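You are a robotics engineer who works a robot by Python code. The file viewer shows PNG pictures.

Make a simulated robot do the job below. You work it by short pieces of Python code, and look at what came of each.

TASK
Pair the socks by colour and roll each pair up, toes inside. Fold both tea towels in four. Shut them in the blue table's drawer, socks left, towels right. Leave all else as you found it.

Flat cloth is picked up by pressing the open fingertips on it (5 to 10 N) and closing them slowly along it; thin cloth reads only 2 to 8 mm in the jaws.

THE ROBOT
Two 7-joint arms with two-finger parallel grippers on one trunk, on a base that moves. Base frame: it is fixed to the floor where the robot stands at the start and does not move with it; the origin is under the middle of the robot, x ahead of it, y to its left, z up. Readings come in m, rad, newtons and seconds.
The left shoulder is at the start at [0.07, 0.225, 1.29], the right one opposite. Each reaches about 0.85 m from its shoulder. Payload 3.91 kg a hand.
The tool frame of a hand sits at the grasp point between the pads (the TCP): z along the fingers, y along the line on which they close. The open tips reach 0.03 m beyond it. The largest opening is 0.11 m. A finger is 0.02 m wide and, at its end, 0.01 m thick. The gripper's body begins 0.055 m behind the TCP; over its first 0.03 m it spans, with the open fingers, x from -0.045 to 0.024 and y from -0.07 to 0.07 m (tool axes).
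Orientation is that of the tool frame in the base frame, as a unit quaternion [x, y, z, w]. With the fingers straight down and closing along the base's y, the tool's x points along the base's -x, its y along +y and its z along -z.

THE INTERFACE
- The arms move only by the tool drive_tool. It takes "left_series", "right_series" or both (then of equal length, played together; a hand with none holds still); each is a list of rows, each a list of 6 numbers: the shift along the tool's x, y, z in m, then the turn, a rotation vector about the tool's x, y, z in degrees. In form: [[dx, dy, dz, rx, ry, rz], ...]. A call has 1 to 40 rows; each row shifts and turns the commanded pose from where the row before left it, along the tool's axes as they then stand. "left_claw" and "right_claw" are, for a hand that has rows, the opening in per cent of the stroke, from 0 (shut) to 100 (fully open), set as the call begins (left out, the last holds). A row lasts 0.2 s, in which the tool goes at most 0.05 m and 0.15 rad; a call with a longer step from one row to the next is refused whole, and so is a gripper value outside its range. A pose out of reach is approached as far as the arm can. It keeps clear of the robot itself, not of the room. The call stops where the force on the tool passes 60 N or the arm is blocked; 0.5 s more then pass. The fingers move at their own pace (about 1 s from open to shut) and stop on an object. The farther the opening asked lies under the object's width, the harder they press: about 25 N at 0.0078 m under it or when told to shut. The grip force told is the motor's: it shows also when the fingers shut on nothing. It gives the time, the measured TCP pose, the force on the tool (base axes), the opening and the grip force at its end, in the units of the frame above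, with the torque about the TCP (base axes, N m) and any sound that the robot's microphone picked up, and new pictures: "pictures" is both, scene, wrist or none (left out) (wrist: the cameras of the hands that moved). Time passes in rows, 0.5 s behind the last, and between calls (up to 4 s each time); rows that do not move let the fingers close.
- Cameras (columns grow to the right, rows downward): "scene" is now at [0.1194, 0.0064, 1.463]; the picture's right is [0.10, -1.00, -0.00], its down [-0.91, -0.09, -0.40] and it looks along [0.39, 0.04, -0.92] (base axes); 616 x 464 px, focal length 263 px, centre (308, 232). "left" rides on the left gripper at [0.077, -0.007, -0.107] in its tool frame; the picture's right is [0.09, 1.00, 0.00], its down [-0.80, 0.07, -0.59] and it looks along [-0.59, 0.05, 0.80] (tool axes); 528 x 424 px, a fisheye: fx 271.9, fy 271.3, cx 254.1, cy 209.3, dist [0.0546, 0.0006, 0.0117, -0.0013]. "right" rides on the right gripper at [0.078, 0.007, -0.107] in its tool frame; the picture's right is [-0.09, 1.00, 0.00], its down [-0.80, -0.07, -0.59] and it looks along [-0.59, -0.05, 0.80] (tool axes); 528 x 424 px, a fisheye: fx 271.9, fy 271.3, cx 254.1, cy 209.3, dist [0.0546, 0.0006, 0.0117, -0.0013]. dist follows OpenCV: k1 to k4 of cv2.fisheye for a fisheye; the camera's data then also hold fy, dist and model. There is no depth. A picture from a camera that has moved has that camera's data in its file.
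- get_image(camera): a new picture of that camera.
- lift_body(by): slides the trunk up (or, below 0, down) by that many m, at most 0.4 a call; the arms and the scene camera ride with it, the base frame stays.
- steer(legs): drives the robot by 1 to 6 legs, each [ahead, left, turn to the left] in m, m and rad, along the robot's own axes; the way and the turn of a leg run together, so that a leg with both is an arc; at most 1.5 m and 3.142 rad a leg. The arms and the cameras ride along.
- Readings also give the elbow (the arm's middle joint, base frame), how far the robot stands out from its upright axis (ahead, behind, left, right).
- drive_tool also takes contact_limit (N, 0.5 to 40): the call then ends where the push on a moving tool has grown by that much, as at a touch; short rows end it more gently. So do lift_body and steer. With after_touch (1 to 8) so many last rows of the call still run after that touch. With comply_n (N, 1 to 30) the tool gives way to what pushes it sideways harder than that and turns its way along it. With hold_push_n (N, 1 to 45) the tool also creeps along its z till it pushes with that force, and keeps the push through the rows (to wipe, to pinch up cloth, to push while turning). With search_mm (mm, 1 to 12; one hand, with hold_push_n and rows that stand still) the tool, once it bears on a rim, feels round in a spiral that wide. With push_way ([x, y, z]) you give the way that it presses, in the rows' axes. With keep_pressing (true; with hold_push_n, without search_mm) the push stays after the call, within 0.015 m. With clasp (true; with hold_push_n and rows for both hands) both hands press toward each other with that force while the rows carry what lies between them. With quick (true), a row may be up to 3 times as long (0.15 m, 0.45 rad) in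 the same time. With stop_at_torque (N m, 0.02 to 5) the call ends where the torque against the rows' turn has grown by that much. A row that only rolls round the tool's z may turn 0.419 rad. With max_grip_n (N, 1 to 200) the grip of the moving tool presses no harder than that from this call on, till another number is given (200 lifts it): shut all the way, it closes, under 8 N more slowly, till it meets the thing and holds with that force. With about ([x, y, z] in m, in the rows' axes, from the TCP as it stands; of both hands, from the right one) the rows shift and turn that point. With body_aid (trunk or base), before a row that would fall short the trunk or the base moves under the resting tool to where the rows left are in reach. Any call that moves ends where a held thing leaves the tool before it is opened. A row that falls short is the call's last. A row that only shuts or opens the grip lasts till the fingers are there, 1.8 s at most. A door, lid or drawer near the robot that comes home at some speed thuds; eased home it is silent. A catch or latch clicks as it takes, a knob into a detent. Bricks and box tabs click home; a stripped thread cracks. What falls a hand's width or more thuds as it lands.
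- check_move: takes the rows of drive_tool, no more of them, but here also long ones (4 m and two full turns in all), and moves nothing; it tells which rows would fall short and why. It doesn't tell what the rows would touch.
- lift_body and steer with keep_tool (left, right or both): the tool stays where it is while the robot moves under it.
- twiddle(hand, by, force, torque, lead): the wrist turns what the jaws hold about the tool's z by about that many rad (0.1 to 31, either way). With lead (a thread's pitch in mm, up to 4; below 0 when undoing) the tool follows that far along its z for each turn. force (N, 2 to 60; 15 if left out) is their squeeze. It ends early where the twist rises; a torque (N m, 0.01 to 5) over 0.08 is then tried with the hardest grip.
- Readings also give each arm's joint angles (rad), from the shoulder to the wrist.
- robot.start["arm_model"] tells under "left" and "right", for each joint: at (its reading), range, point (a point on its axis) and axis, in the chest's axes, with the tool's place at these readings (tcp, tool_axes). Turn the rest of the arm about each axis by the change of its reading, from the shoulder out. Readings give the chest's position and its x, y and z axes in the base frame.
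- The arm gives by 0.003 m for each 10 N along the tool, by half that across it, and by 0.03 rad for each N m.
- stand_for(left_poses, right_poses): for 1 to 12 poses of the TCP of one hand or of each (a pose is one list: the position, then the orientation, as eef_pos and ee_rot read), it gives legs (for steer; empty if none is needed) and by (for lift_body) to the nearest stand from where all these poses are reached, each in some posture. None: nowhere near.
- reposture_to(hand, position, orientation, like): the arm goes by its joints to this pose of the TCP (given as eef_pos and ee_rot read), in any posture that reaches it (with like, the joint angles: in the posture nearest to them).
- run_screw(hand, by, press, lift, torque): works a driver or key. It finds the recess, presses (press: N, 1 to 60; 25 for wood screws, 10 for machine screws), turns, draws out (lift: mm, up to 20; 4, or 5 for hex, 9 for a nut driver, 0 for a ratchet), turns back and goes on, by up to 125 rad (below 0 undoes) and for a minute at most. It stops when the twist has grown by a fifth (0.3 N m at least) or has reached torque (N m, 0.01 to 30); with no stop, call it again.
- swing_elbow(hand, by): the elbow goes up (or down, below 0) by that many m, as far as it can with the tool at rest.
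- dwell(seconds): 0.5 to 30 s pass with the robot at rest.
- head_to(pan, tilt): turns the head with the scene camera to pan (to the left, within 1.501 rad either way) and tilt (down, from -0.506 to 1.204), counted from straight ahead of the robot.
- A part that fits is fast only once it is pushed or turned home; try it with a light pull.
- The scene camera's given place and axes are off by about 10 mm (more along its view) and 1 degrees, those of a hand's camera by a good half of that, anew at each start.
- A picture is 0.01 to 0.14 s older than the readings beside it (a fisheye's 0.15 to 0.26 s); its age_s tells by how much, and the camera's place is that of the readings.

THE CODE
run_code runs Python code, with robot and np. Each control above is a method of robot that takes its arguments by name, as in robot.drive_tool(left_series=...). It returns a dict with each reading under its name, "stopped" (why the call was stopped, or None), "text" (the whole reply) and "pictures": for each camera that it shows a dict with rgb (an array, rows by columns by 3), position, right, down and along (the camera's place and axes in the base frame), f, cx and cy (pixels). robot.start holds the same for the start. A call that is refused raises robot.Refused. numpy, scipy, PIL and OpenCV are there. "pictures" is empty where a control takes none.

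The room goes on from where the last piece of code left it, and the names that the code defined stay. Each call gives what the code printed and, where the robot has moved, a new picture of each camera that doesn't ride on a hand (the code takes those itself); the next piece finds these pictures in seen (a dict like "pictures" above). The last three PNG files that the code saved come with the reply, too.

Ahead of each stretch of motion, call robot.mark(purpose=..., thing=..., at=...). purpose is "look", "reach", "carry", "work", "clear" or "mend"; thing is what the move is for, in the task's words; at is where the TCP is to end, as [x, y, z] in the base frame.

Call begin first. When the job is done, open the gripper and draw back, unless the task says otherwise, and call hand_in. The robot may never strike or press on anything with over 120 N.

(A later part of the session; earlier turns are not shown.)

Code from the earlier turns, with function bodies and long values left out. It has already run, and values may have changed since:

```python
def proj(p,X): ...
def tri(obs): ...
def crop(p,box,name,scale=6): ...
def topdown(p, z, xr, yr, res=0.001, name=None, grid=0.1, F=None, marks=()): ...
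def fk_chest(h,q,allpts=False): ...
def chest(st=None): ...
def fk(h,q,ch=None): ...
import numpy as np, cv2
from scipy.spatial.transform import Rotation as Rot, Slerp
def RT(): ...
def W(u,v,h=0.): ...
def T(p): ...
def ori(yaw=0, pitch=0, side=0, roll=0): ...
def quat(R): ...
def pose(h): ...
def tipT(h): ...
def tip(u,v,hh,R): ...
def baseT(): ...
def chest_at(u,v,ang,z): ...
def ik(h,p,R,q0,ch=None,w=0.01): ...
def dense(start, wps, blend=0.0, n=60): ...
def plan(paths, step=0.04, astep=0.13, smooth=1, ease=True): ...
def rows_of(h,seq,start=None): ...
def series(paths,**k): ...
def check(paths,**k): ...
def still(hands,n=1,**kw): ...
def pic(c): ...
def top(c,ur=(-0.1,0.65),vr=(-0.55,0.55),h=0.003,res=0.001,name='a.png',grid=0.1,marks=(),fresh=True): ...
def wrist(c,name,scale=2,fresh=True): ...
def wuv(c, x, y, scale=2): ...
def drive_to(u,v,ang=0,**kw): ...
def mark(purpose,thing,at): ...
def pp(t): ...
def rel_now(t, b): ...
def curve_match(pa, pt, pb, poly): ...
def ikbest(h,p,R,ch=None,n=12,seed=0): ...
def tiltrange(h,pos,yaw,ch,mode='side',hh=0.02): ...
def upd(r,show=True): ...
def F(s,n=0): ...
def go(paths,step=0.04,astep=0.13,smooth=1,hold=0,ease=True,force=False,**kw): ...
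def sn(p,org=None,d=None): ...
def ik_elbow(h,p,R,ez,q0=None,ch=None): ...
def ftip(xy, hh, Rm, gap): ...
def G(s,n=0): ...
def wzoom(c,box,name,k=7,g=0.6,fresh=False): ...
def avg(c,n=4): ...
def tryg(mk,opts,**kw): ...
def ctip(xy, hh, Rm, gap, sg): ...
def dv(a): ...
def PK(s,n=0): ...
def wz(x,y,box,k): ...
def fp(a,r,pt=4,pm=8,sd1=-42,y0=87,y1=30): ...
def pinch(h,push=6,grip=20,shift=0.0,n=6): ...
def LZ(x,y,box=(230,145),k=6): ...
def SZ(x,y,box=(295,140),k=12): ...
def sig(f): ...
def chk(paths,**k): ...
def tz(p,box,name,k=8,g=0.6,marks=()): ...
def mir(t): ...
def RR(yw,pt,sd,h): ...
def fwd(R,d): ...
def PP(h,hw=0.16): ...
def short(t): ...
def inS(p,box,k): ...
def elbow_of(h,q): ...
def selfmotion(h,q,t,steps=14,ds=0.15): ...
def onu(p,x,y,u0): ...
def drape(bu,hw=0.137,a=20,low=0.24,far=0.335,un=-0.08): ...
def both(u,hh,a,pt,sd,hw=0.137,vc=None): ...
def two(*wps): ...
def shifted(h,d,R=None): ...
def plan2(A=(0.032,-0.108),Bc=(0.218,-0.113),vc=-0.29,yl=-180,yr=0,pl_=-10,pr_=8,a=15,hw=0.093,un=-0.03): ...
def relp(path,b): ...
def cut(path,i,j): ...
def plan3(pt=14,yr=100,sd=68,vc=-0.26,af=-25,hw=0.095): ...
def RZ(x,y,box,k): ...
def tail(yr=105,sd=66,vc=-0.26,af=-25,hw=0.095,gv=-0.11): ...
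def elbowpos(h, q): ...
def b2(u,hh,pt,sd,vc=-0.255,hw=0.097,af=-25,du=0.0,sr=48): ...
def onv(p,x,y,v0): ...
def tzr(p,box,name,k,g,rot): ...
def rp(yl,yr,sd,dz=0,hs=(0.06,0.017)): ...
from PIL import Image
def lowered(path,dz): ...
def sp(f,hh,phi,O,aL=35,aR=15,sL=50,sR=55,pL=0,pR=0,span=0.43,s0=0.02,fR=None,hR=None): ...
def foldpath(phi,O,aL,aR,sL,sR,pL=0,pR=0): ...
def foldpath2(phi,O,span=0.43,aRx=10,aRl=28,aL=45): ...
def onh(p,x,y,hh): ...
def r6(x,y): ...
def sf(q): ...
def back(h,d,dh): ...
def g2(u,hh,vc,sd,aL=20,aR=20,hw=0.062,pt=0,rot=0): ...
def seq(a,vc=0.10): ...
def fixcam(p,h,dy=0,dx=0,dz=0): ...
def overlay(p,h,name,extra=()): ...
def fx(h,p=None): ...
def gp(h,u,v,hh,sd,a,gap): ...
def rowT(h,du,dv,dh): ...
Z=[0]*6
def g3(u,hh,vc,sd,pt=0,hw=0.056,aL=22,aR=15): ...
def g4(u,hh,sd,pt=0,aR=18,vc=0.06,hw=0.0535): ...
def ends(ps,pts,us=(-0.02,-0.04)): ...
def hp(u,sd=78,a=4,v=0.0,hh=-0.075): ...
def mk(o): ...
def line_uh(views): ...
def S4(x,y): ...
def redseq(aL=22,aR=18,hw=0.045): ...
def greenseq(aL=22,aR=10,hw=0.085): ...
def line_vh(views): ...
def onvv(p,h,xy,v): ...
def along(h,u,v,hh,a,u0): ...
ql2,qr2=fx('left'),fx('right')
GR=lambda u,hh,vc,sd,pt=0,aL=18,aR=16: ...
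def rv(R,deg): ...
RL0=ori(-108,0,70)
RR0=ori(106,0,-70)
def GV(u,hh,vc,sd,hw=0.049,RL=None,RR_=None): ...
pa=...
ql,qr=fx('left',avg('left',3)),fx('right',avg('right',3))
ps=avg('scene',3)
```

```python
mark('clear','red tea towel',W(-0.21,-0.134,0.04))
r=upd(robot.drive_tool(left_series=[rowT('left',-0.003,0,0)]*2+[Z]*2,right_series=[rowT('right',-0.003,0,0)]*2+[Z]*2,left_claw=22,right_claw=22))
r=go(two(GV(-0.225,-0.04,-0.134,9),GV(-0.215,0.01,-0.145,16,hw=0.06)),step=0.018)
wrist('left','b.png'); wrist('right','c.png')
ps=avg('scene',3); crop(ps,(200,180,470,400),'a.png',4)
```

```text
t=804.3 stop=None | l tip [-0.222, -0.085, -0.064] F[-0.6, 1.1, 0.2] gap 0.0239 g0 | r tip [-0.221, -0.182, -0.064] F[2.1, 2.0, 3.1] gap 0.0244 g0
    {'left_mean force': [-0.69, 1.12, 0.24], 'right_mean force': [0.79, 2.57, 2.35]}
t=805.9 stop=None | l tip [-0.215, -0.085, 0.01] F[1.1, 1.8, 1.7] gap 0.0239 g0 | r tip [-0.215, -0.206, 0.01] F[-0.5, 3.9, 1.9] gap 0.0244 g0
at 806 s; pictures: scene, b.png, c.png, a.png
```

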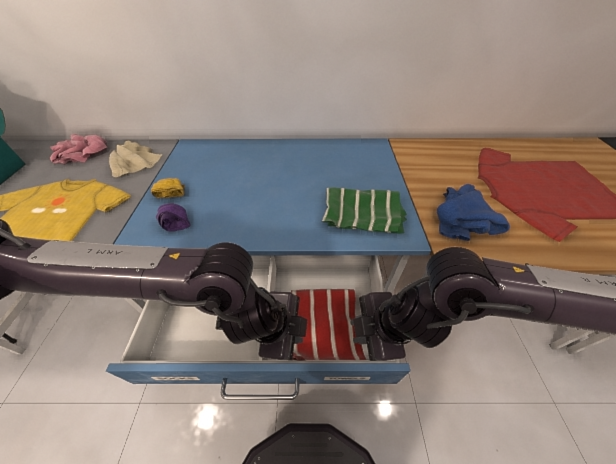

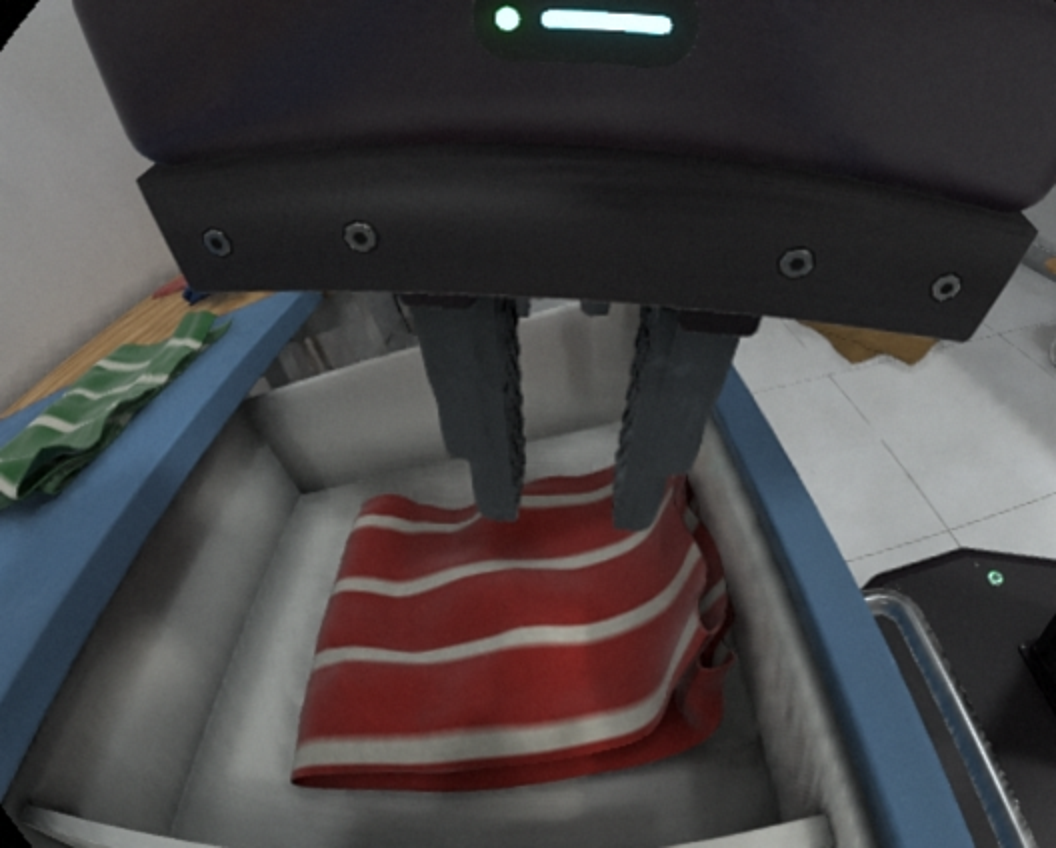

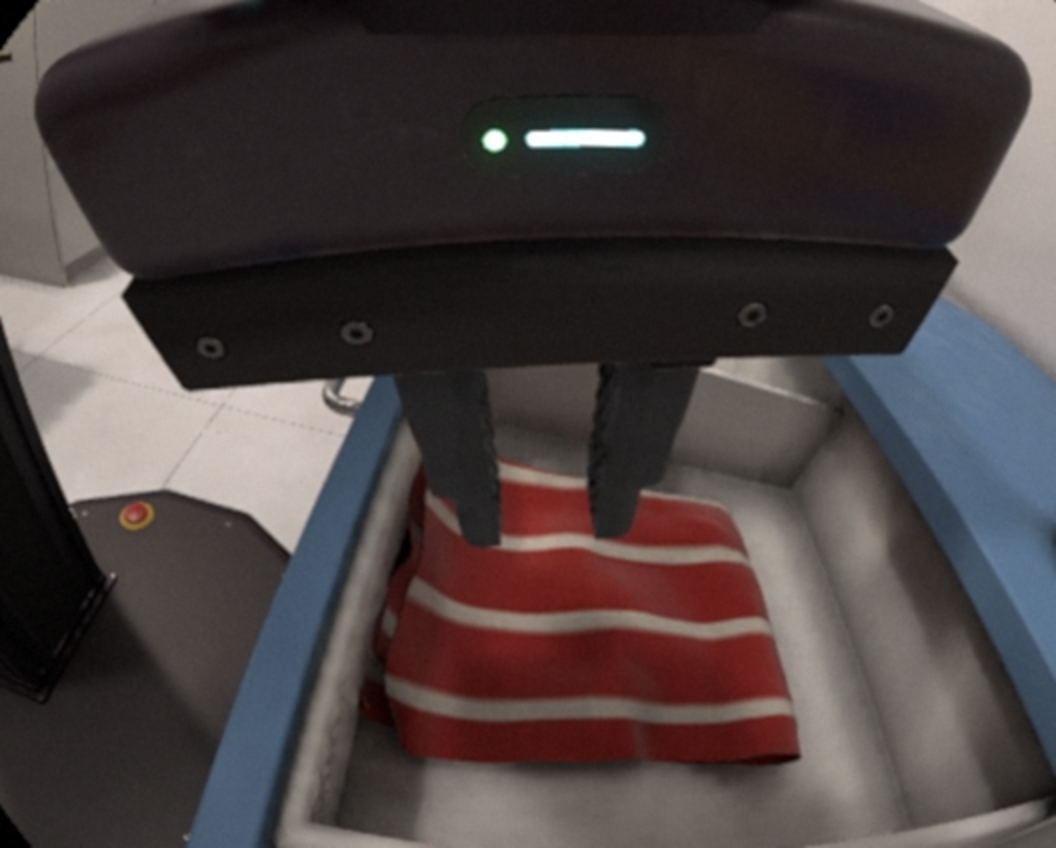

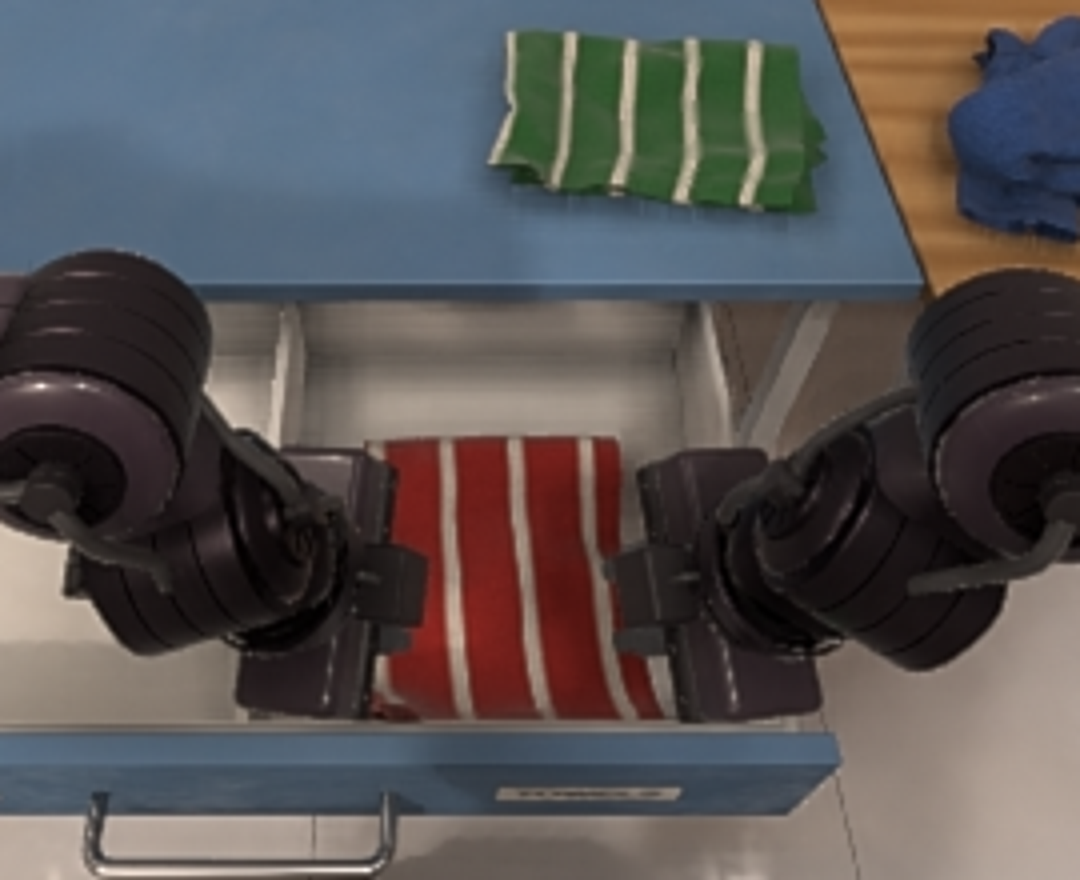

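```python
mark('work','red tea towel',W(-0.07,-0.135,-0.115))
r=go(two(GV(-0.15,-0.04,-0.137,14),GV(-0.115,-0.098,-0.137,14)),step=0.025,left_claw=4,right_claw=4)
r=upd(robot.drive_tool(left_series=[rowT('left',0,0,-0.003)]*9,right_series=[rowT('right',0,0,-0.003)]*9,contact_limit=5))
print(r['stopped'])
wrist('left','b.png'); wrist('right','c.png')
```

```text
t=808.1 stop=None | l tip [-0.115, -0.088, -0.098] F[2.0, 1.2, -0.6] gap 0.0039 g0 | r tip [-0.115, -0.185, -0.098] F[1.2, 3.1, 1.6] gap 0.0047 g0
t=809.9 stop=stopped in row 7 (right hand): the force on the tool changed by as much as was asked; the commanded pose now lies on the row's line, as far along as the tool got | l tip [-0.114, -0.088, -0.111] F[0.8, 0.8, 0.1] gap 0.0036 g0 | r tip [-0.116, -0.186, -0.111] F[0.1, 3.2, 1.7] gap 0.0044 g0
    {'stopped in row 7 (right hand)': "the force on the tool changed by as much as was asked; the commanded pose now lies on the row's line, as far along as the tool got"}
stopped in row 7 (right hand): the force on the tool changed by as much as was asked; the commanded pose now lies on the row's line, as far along as the tool got
at 810 s; pictures: scene, b.png, c.png
```

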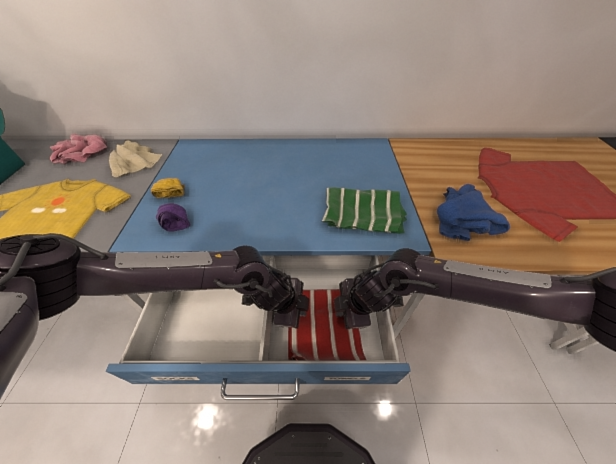

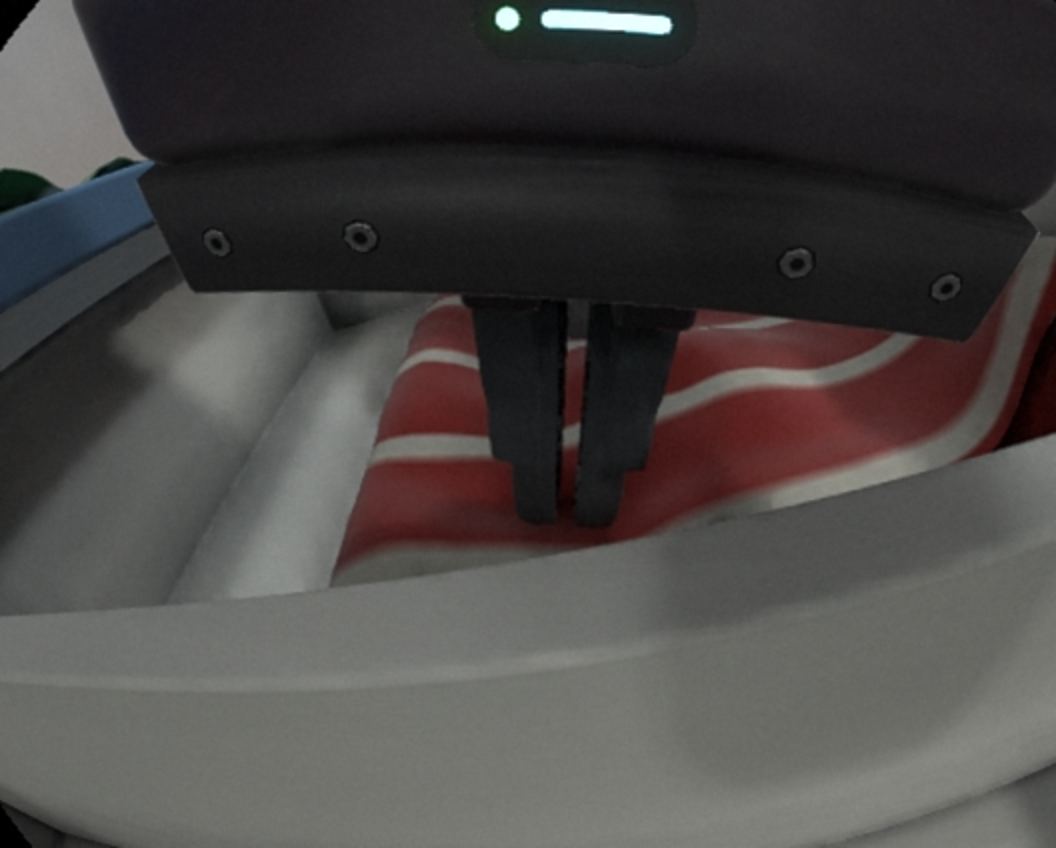

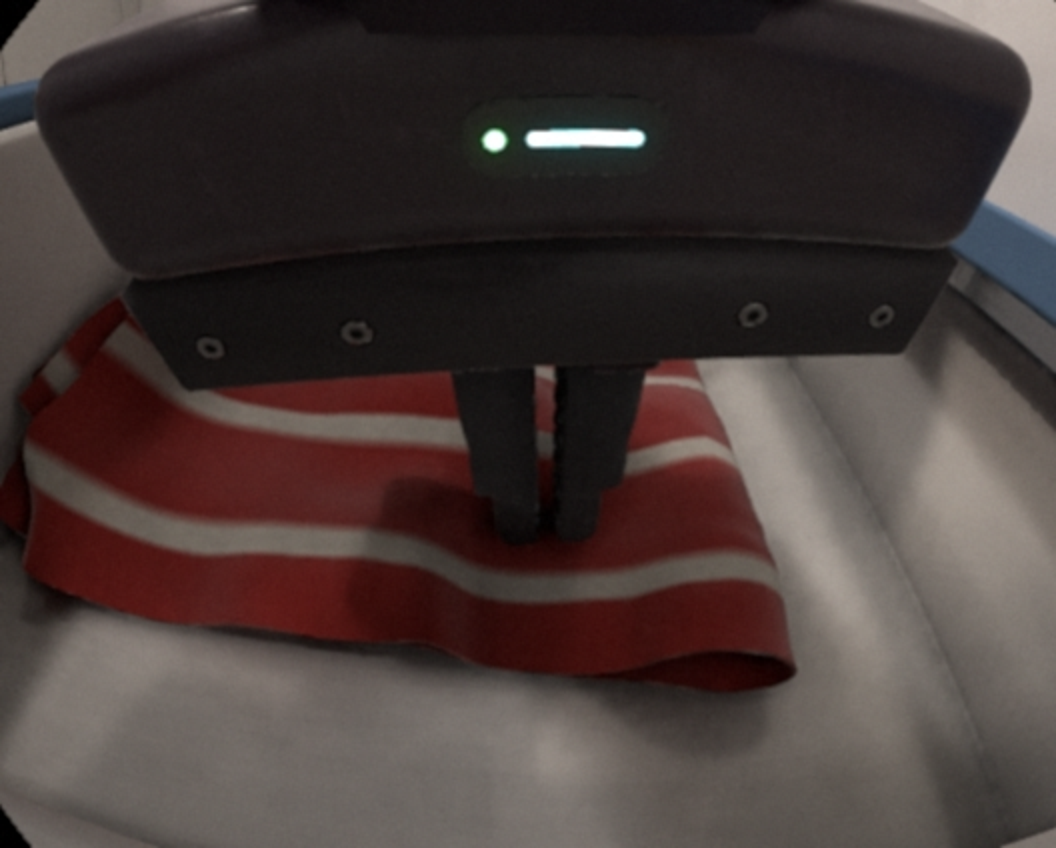

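```python
p0=pic('right'); p0={**p0,'rgb':p0['rgb'].copy()}
rows=lambda h:[rowT(h,0,0,-0.0015)]+[rowT(h,0.005,0,0)]*5
r=upd(robot.drive_tool(left_series=rows('left'),right_series=rows('right')))
wrist('left','b.png'); wrist('right','c.png')
ps=avg('scene',3); crop(ps,(240,250,420,400),'a.png',6)
```

```text
t=811.5 stop=None | l tip [-0.09, -0.088, -0.112] F[-1.4, 2.5, 5.0] gap 0.0039 g0 | r tip [-0.092, -0.185, -0.111] F[-2.2, 1.6, 5.4] gap 0.0047 g0
at 812 s; pictures: scene, b.png, c.png, a.png
```

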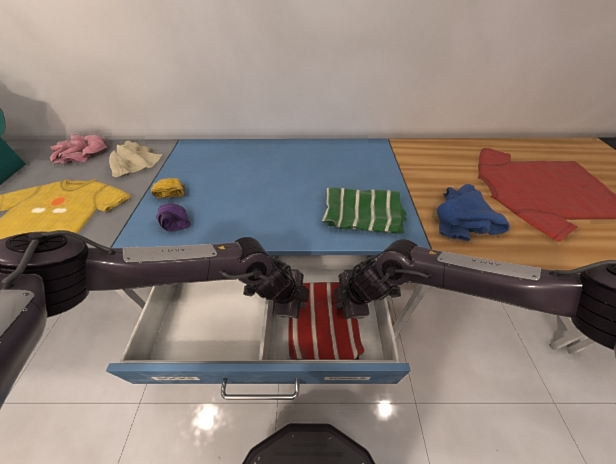

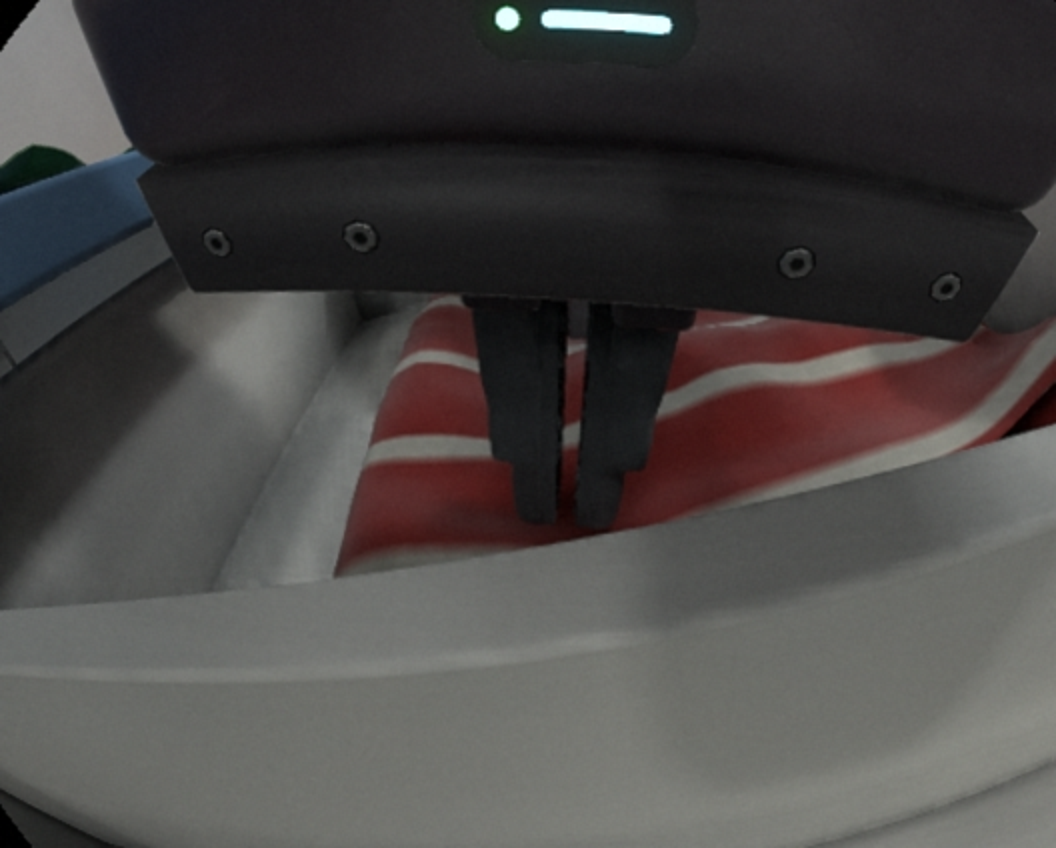

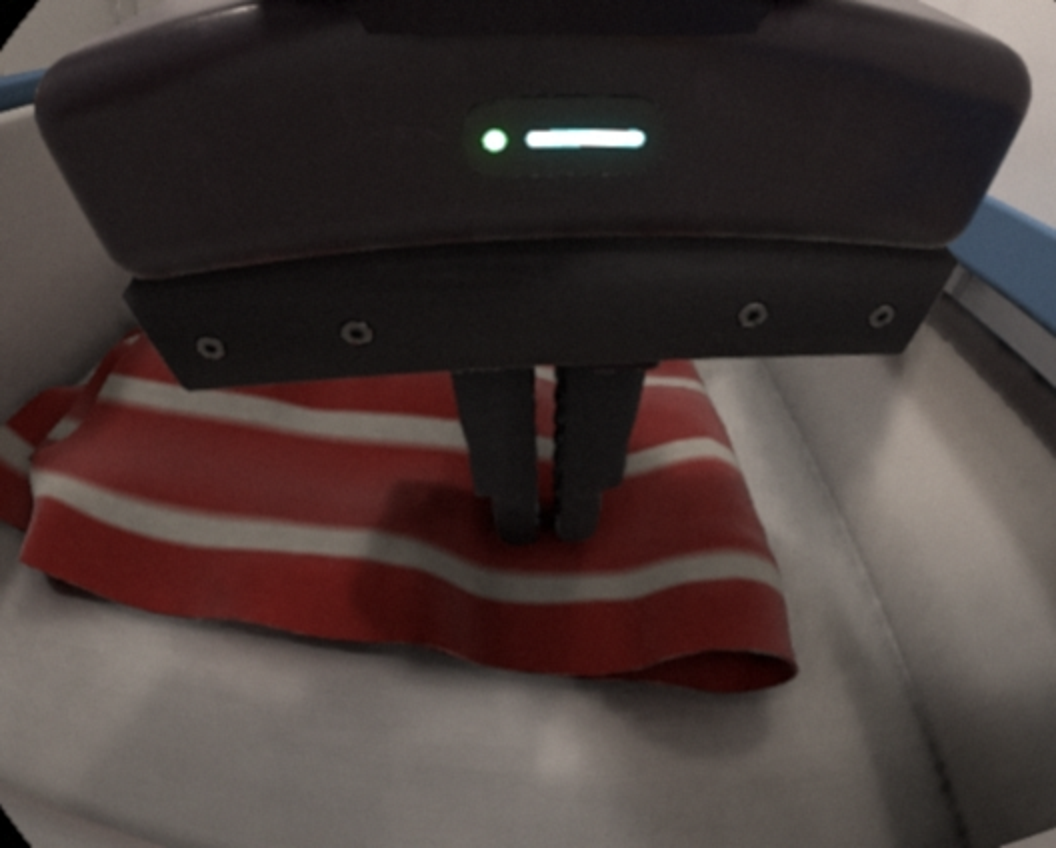

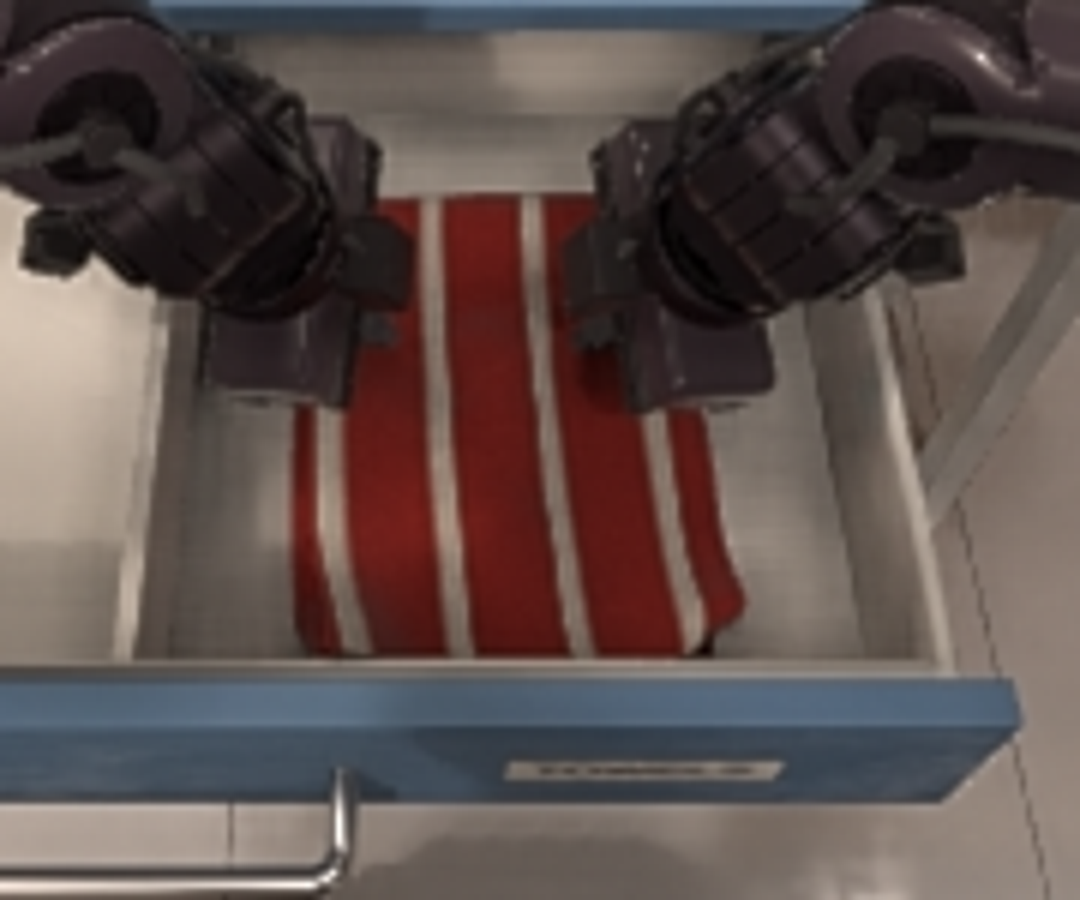

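```python
rows=lambda h:[rowT(h,0.0055,0,0.0002)]*3+[rowT(h,0,0,0.006),rowT(h,-0.003,0,0.012)]
r=upd(robot.drive_tool(left_series=rows('left'),right_series=rows('right')))
mark('reach','green tea towel',W(0.14,-0.28,0.03))
pa=two(GV(-0.095,-0.02,-0.15,22,hw=0.055),GV(-0.07,0.07,-0.21,42,hw=0.07),GV(-0.02,0.085,-0.265,52,hw=0.08))
print(short(chk(pa,step=0.03)))
r=go(pa,step=0.03)
avg('left',4); avg('right',4)
overlay(fx('left'),'left','b.png'); overlay(fx('right'),'right','c.png')
ps=avg('scene',4); crop(ps,(240,160,480,400),'a.png',4)
```

```text
t=813.1 stop=None | l tip [-0.076, -0.087, -0.095] F[0.6, 1.0, 1.0] gap 0.0039 g0 | r tip [-0.077, -0.186, -0.094] F[0.8, 2.3, 1.2] gap 0.0047 g0
every row is in reach
t=815.8 stop=None | l tip [-0.02, -0.185, 0.086] F[1.9, 2.2, 1.3] gap 0.0039 g0 | r tip [-0.019, -0.346, 0.086] F[-0.6, 2.1, 2.6] gap 0.0047 g0
at 816 s; pictures: scene, b.png, c.png, a.png
```

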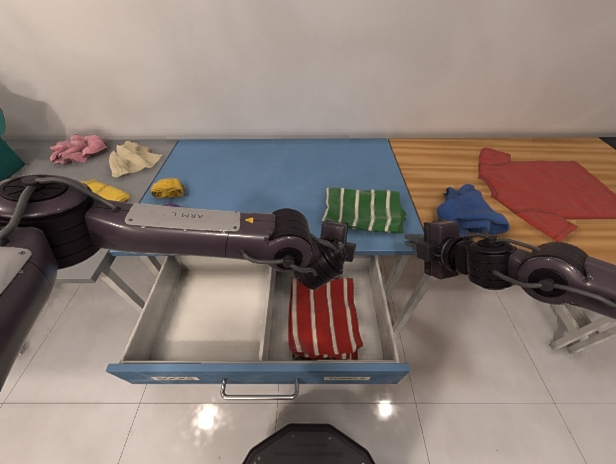

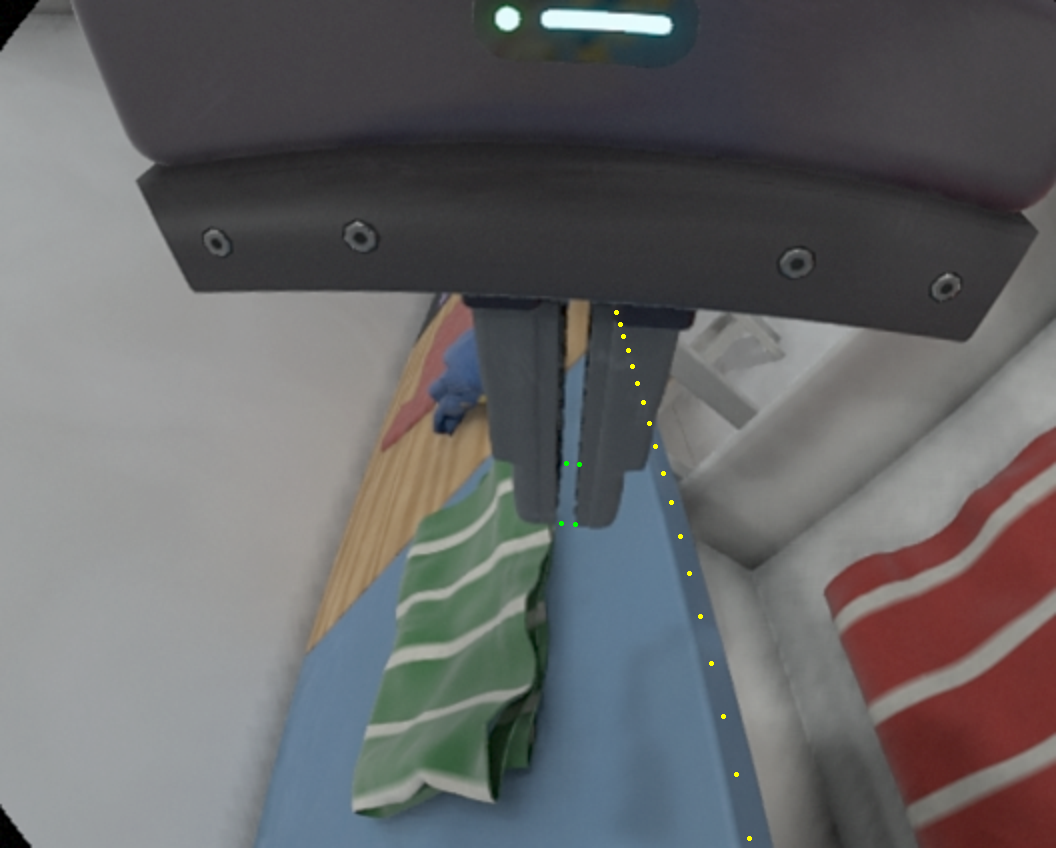

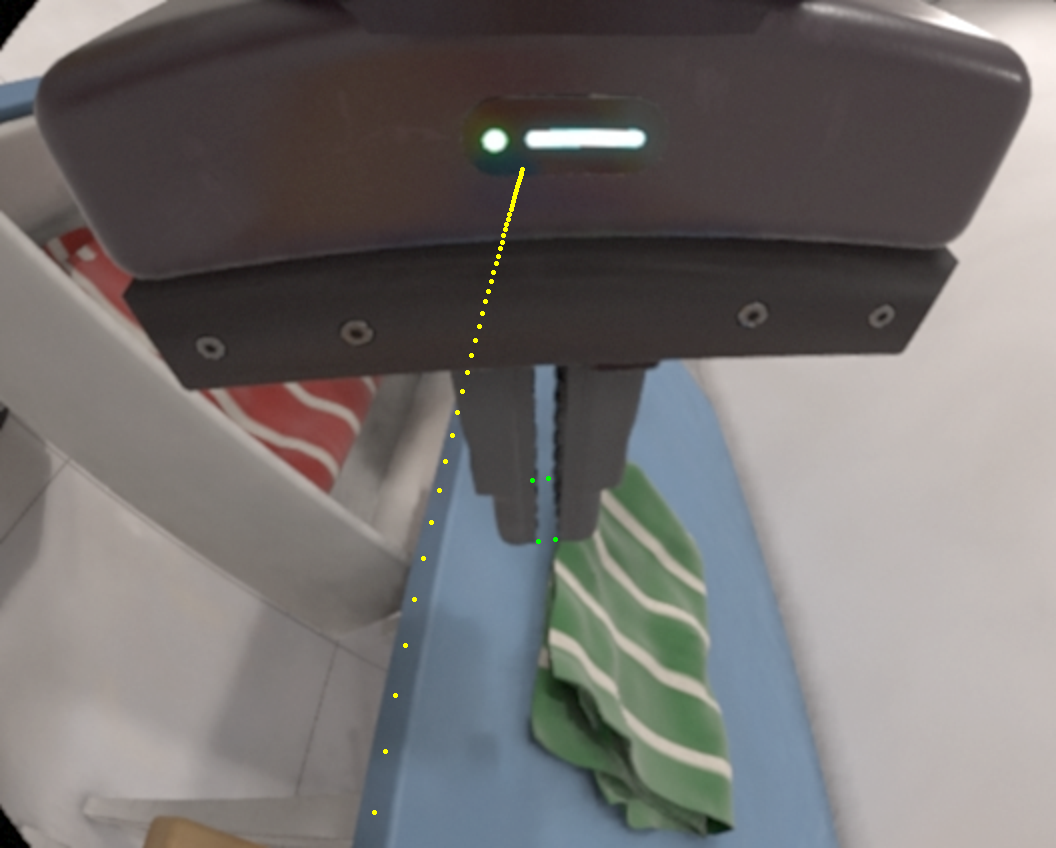

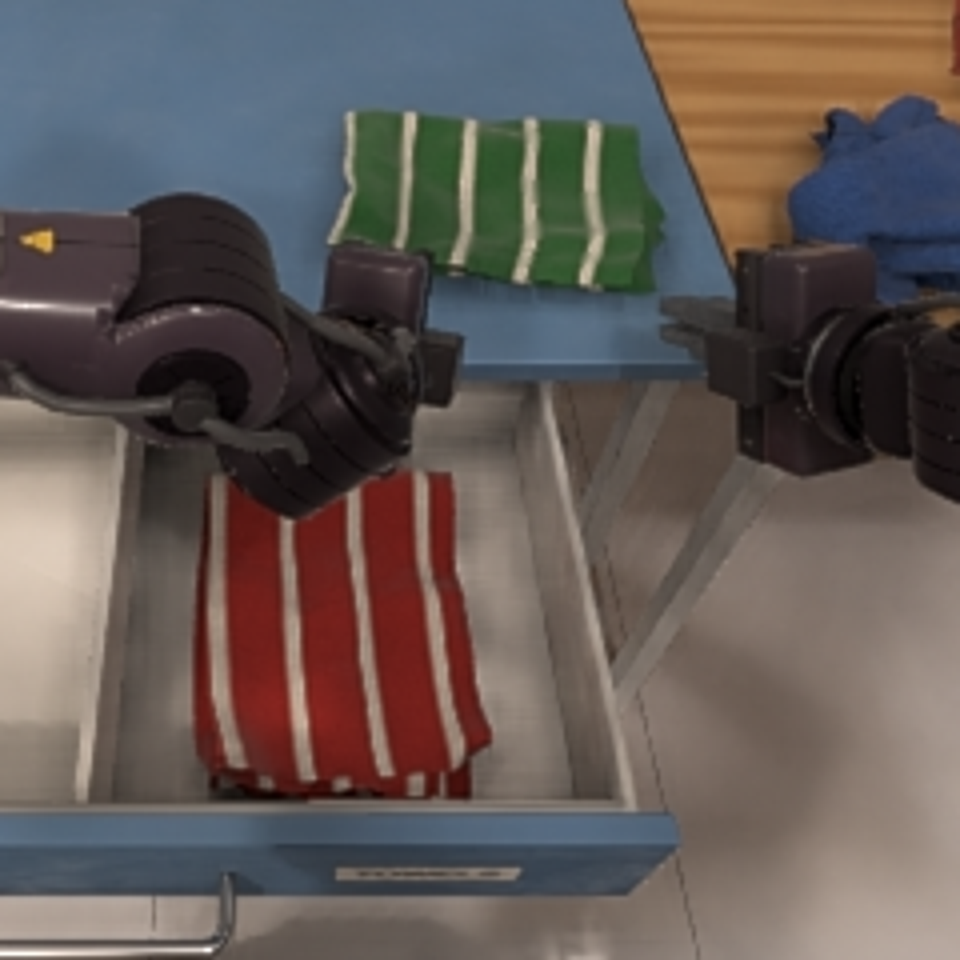

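```python
ql,qr=fx('left',avg('left',8)),fx('right',avg('right',8)); ps=avg('scene',8)
tz(ql,(165,220,295,424),'a.png',k=6,g=0.55); tz(qr,(250,240,380,424),'b.png',k=6,g=0.55)
im=np.array(Image.fromarray(ps['rgb']).crop((315,180,415,242)).resize((1200,744),Image.BICUBIC)).astype(float)
Image.fromarray((255*(im/255)**0.6).astype(np.uint8)).save('c.png')
```

```text
at 816 s; pictures: a.png, b.png, c.png
```

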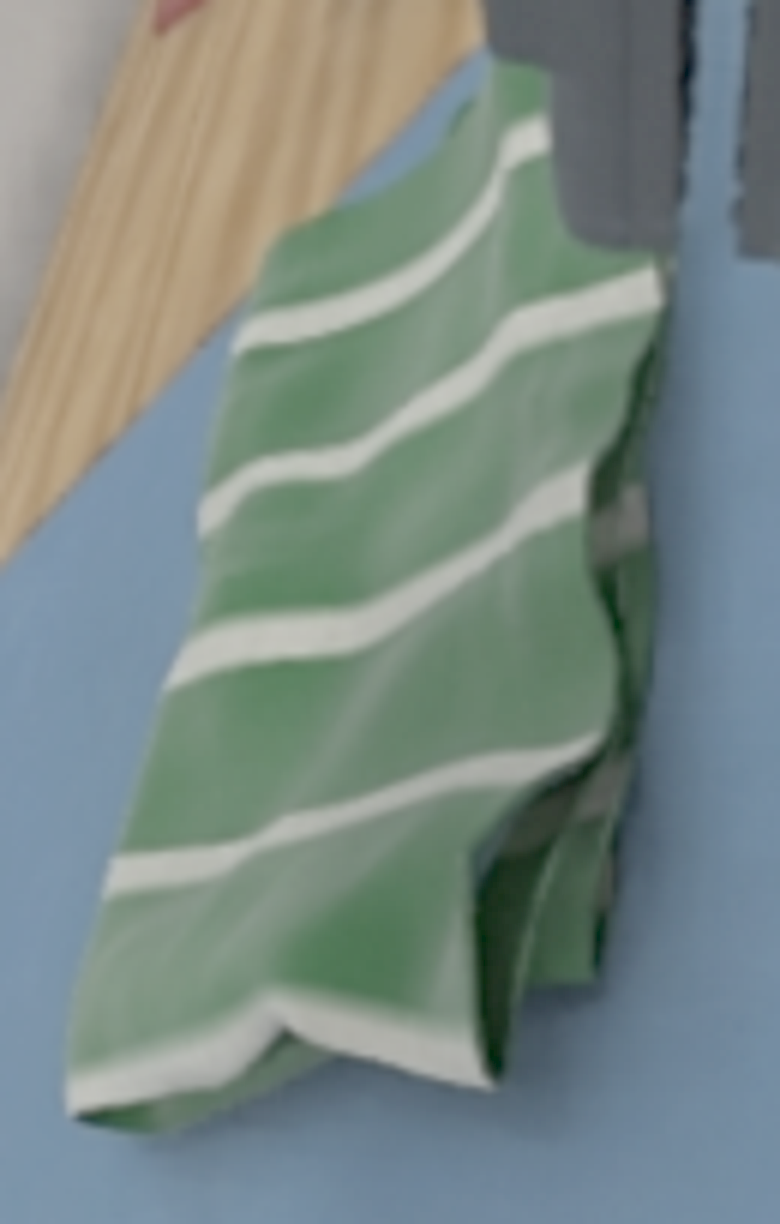

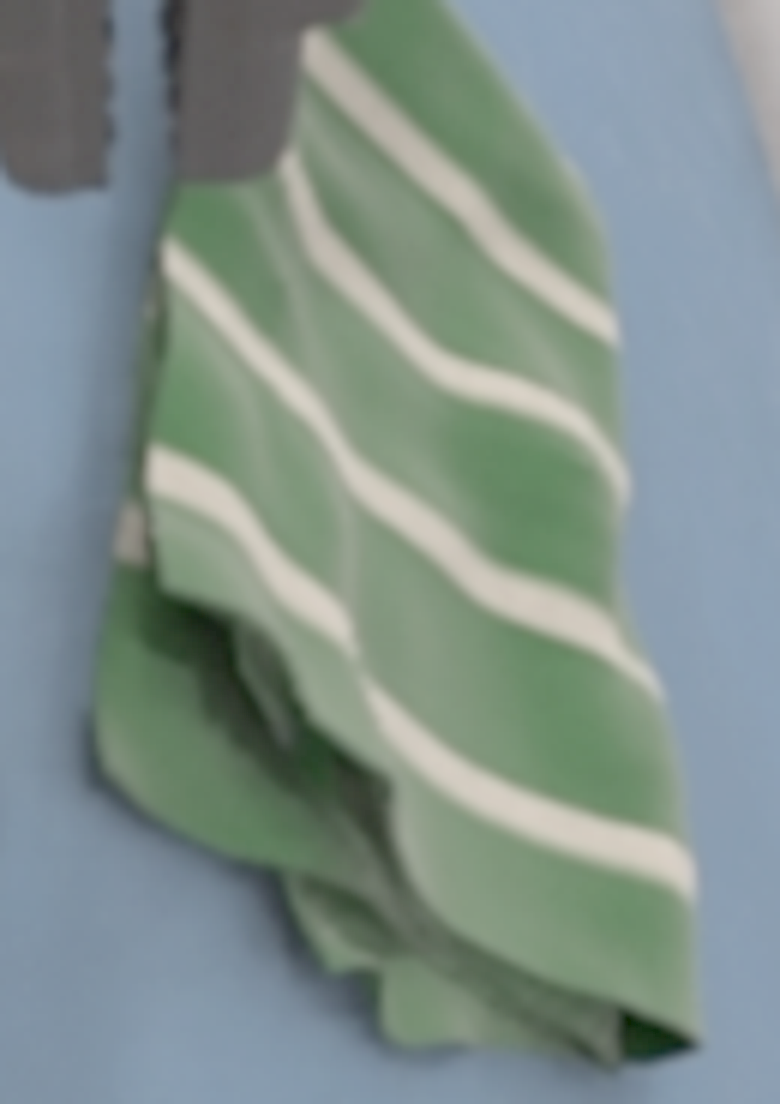

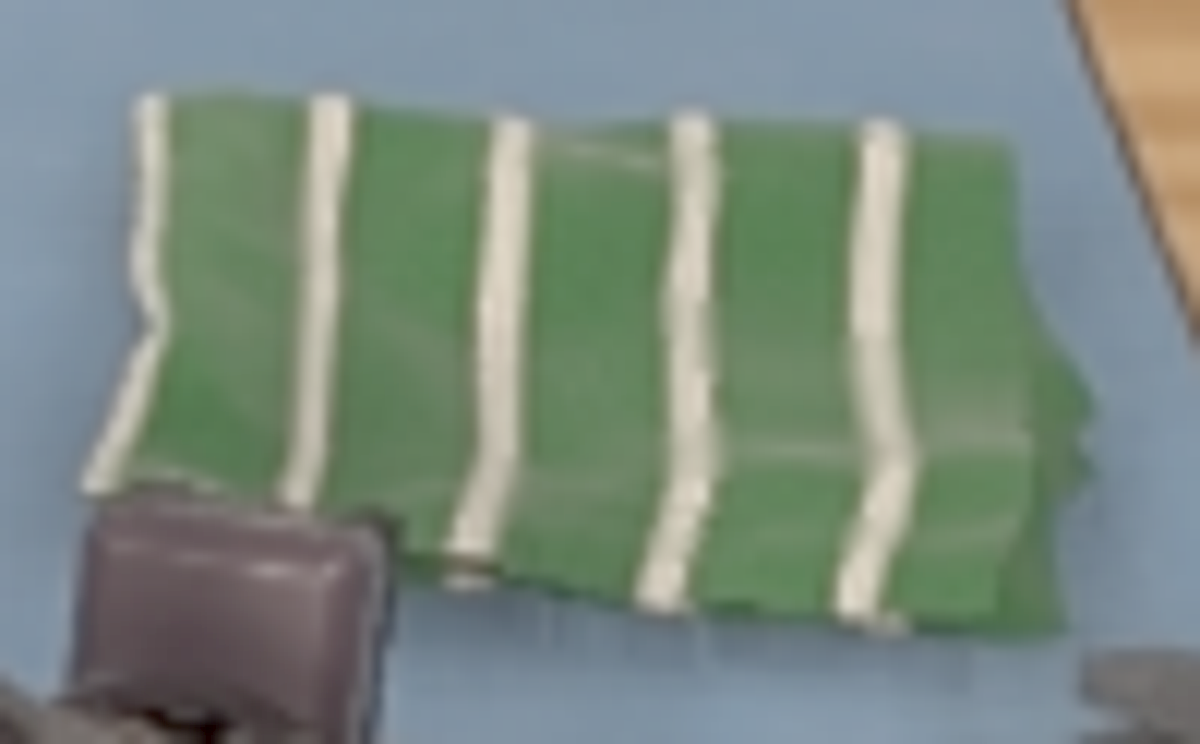

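```python
def RB(x,y): return LZ(x,y,(250,240,380,424),6)
def LB(x,y): return LZ(x,y,(165,220,295,424),6)
def SC(x,y): return (315+(x+0.5)/12-0.5,180+(y+0.5)/12-0.5)
for nm,r_,s_ in [('top corner',(163,593),(995,612)),('3rd corner',(97,760),(1065,632)),('bottom corner',(335,975),(1092,470)),('bottom wrinkle',(390,1040),(1097,405)),('far right',(700,1045),(1012,142))]:
    X,e=tri([(qr,*RB(*r_)),(ps,*SC(*s_))]); print(nm,np.round(T(X),3),e)
print('2nd corner',[onh(qr,*RB(290,745),hh) for hh in (0.02,0.03)],[onh(qr,*RB(237,630),hh) for hh in (0.02,0.03)])
print('bottom edge',[onh(qr,*RB(*xy),0.012) for xy in [(335,975),(285,880),(620,1065)]])
X,e=tri([(ql,*LB(497,1085)),(ps,*SC(88,490))]); print('top fold corner',np.round(T(X),3),e)
X,e=tri([(ql,*LB(70,1112)),(ps,*SC(140,95))]); print('far left',np.round(T(X),3),e)
print('bottom fold corner',[onh(ql,*LB(597,982),hh) for hh in (0.012,0.018)],'3rd edge',[onh(ql,*LB(*xy),0.016) for xy in [(625,780),(650,520),(670,270)]],'4th',onh(ql,*LB(612,890),0.012))
```

```text
top corner [ 0.049 -0.358  0.035] [array([1. , 0.3]), array([ 0.1, -0.3])]
3rd corner [ 0.052 -0.378  0.023] [array([0., 0.]), array([-0.,  0.])]
bottom corner [ 0.104 -0.397  0.024] [array([-0.1, -0. ]), array([-0.,  0.])]
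bottom wrinkle [ 0.127 -0.404  0.021] [array([-2.3, -0.8]), array([-0.3,  0.7])]
far right [ 0.213 -0.398  0.036] [array([-1.3, -0.5]), array([-0.3,  0.4])]
2nd corner [array([ 0.1007, -0.3604,  0.02  ]), array([ 0.0859, -0.3671,  0.03  ])] [array([ 0.0874, -0.3453,  0.02  ]), array([ 0.0735, -0.3531,  0.03  ])]
bottom edge [array([ 0.1229, -0.3916,  0.012 ]), array([ 0.11  , -0.3786,  0.012 ]), array([ 0.2256, -0.3952,  0.012 ])]
top fold corner [ 0.115 -0.145  0.012] [array([-4.5,  4.4]), array([-1.4, -1.3])]
far left [ 0.248 -0.161  0.029] [array([-3.2,  4.9]), array([-2., -1.])]
bottom fold corner [array([ 0.097 , -0.1526,  0.012 ]), array([ 0.089 , -0.1493,  0.018 ])] 3rd edge [array([ 0.0848, -0.1805,  0.016 ]), array([ 0.0775, -0.2245,  0.016 ]), array([ 0.0702, -0.2756,  0.016 ])] 4th [ 0.0933 -0.1663  0.012 ]
at 816 s; pictures: none, as the robot has not moved
```

```python
PL=np.array([0.150,-0.210]); PR=np.array([0.135,-0.332])
def PP(pl_,pr_,hh,sd=38,rot=0):
    Rz=Rot.from_euler('z',rot,degrees=True).as_matrix()
    return {'left':tip(pl_[0],pl_[1],hh,Rz@rv(RL0,70-sd)),'right':tip(pr_[0],pr_[1],hh,Rz@rv(RR0,70-sd))}
th=np.radians(7); Rz2=np.array([[np.cos(th),-np.sin(th)],[np.sin(th),np.cos(th)]]); c0=np.array([0.07,-0.265]); c1=np.array([0.016,-0.145])
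PL1=c1+Rz2@(PL-c0); PR1=c1+Rz2@(PR-c0); print(PL1,PR1)
pa=two(PP(PL-[0.05,0],PR-[0.05,0],0.085,42),PP(PL,PR,0.042))
print(short(chk(two(PP(PL-[0.05,0],PR-[0.05,0],0.085,42),PP(PL,PR,0.042),PP(PL,PR,0.02),PP(PL1,PR1,0.02,rot=7)),step=0.03)))
r=go(pa,step=0.025)
r=upd(robot.drive_tool(left_series=[rowT('left',0,0,-0.003)]*9,right_series=[rowT('right',0,0,-0.003)]*9,contact_limit=5))
wrist('left','b.png'); wrist('right','c.png')
```

```text
[ 0.0887 -0.0807] [ 0.0887 -0.2036]
every row is in reach
t=818.9 stop=None | l tip [0.15, -0.211, 0.041] F[0.7, 2.3, 0.2] gap 0.0039 g0 | r tip [0.136, -0.331, 0.041] F[0.7, 2.8, 2.5] gap 0.0047 g0
t=821.1 stop=stopped in row 9 (right hand): the force on the tool changed by as much as was asked; the commanded pose now lies on the row's line, as far along as the tool got | l tip [0.151, -0.211, 0.022] F[-0.5, 1.6, 2.5] gap 0.0036 g0 | r tip [0.136, -0.331, 0.023] F[1.9, 3.1, 3.7] gap 0.0044 g0
    {'stopped in row 9 (right hand)': "the force on the tool changed by as much as was asked; the commanded pose now lies on the row's line, as far along as the tool got"}
at 821 s; pictures: scene, b.png, c.png
```

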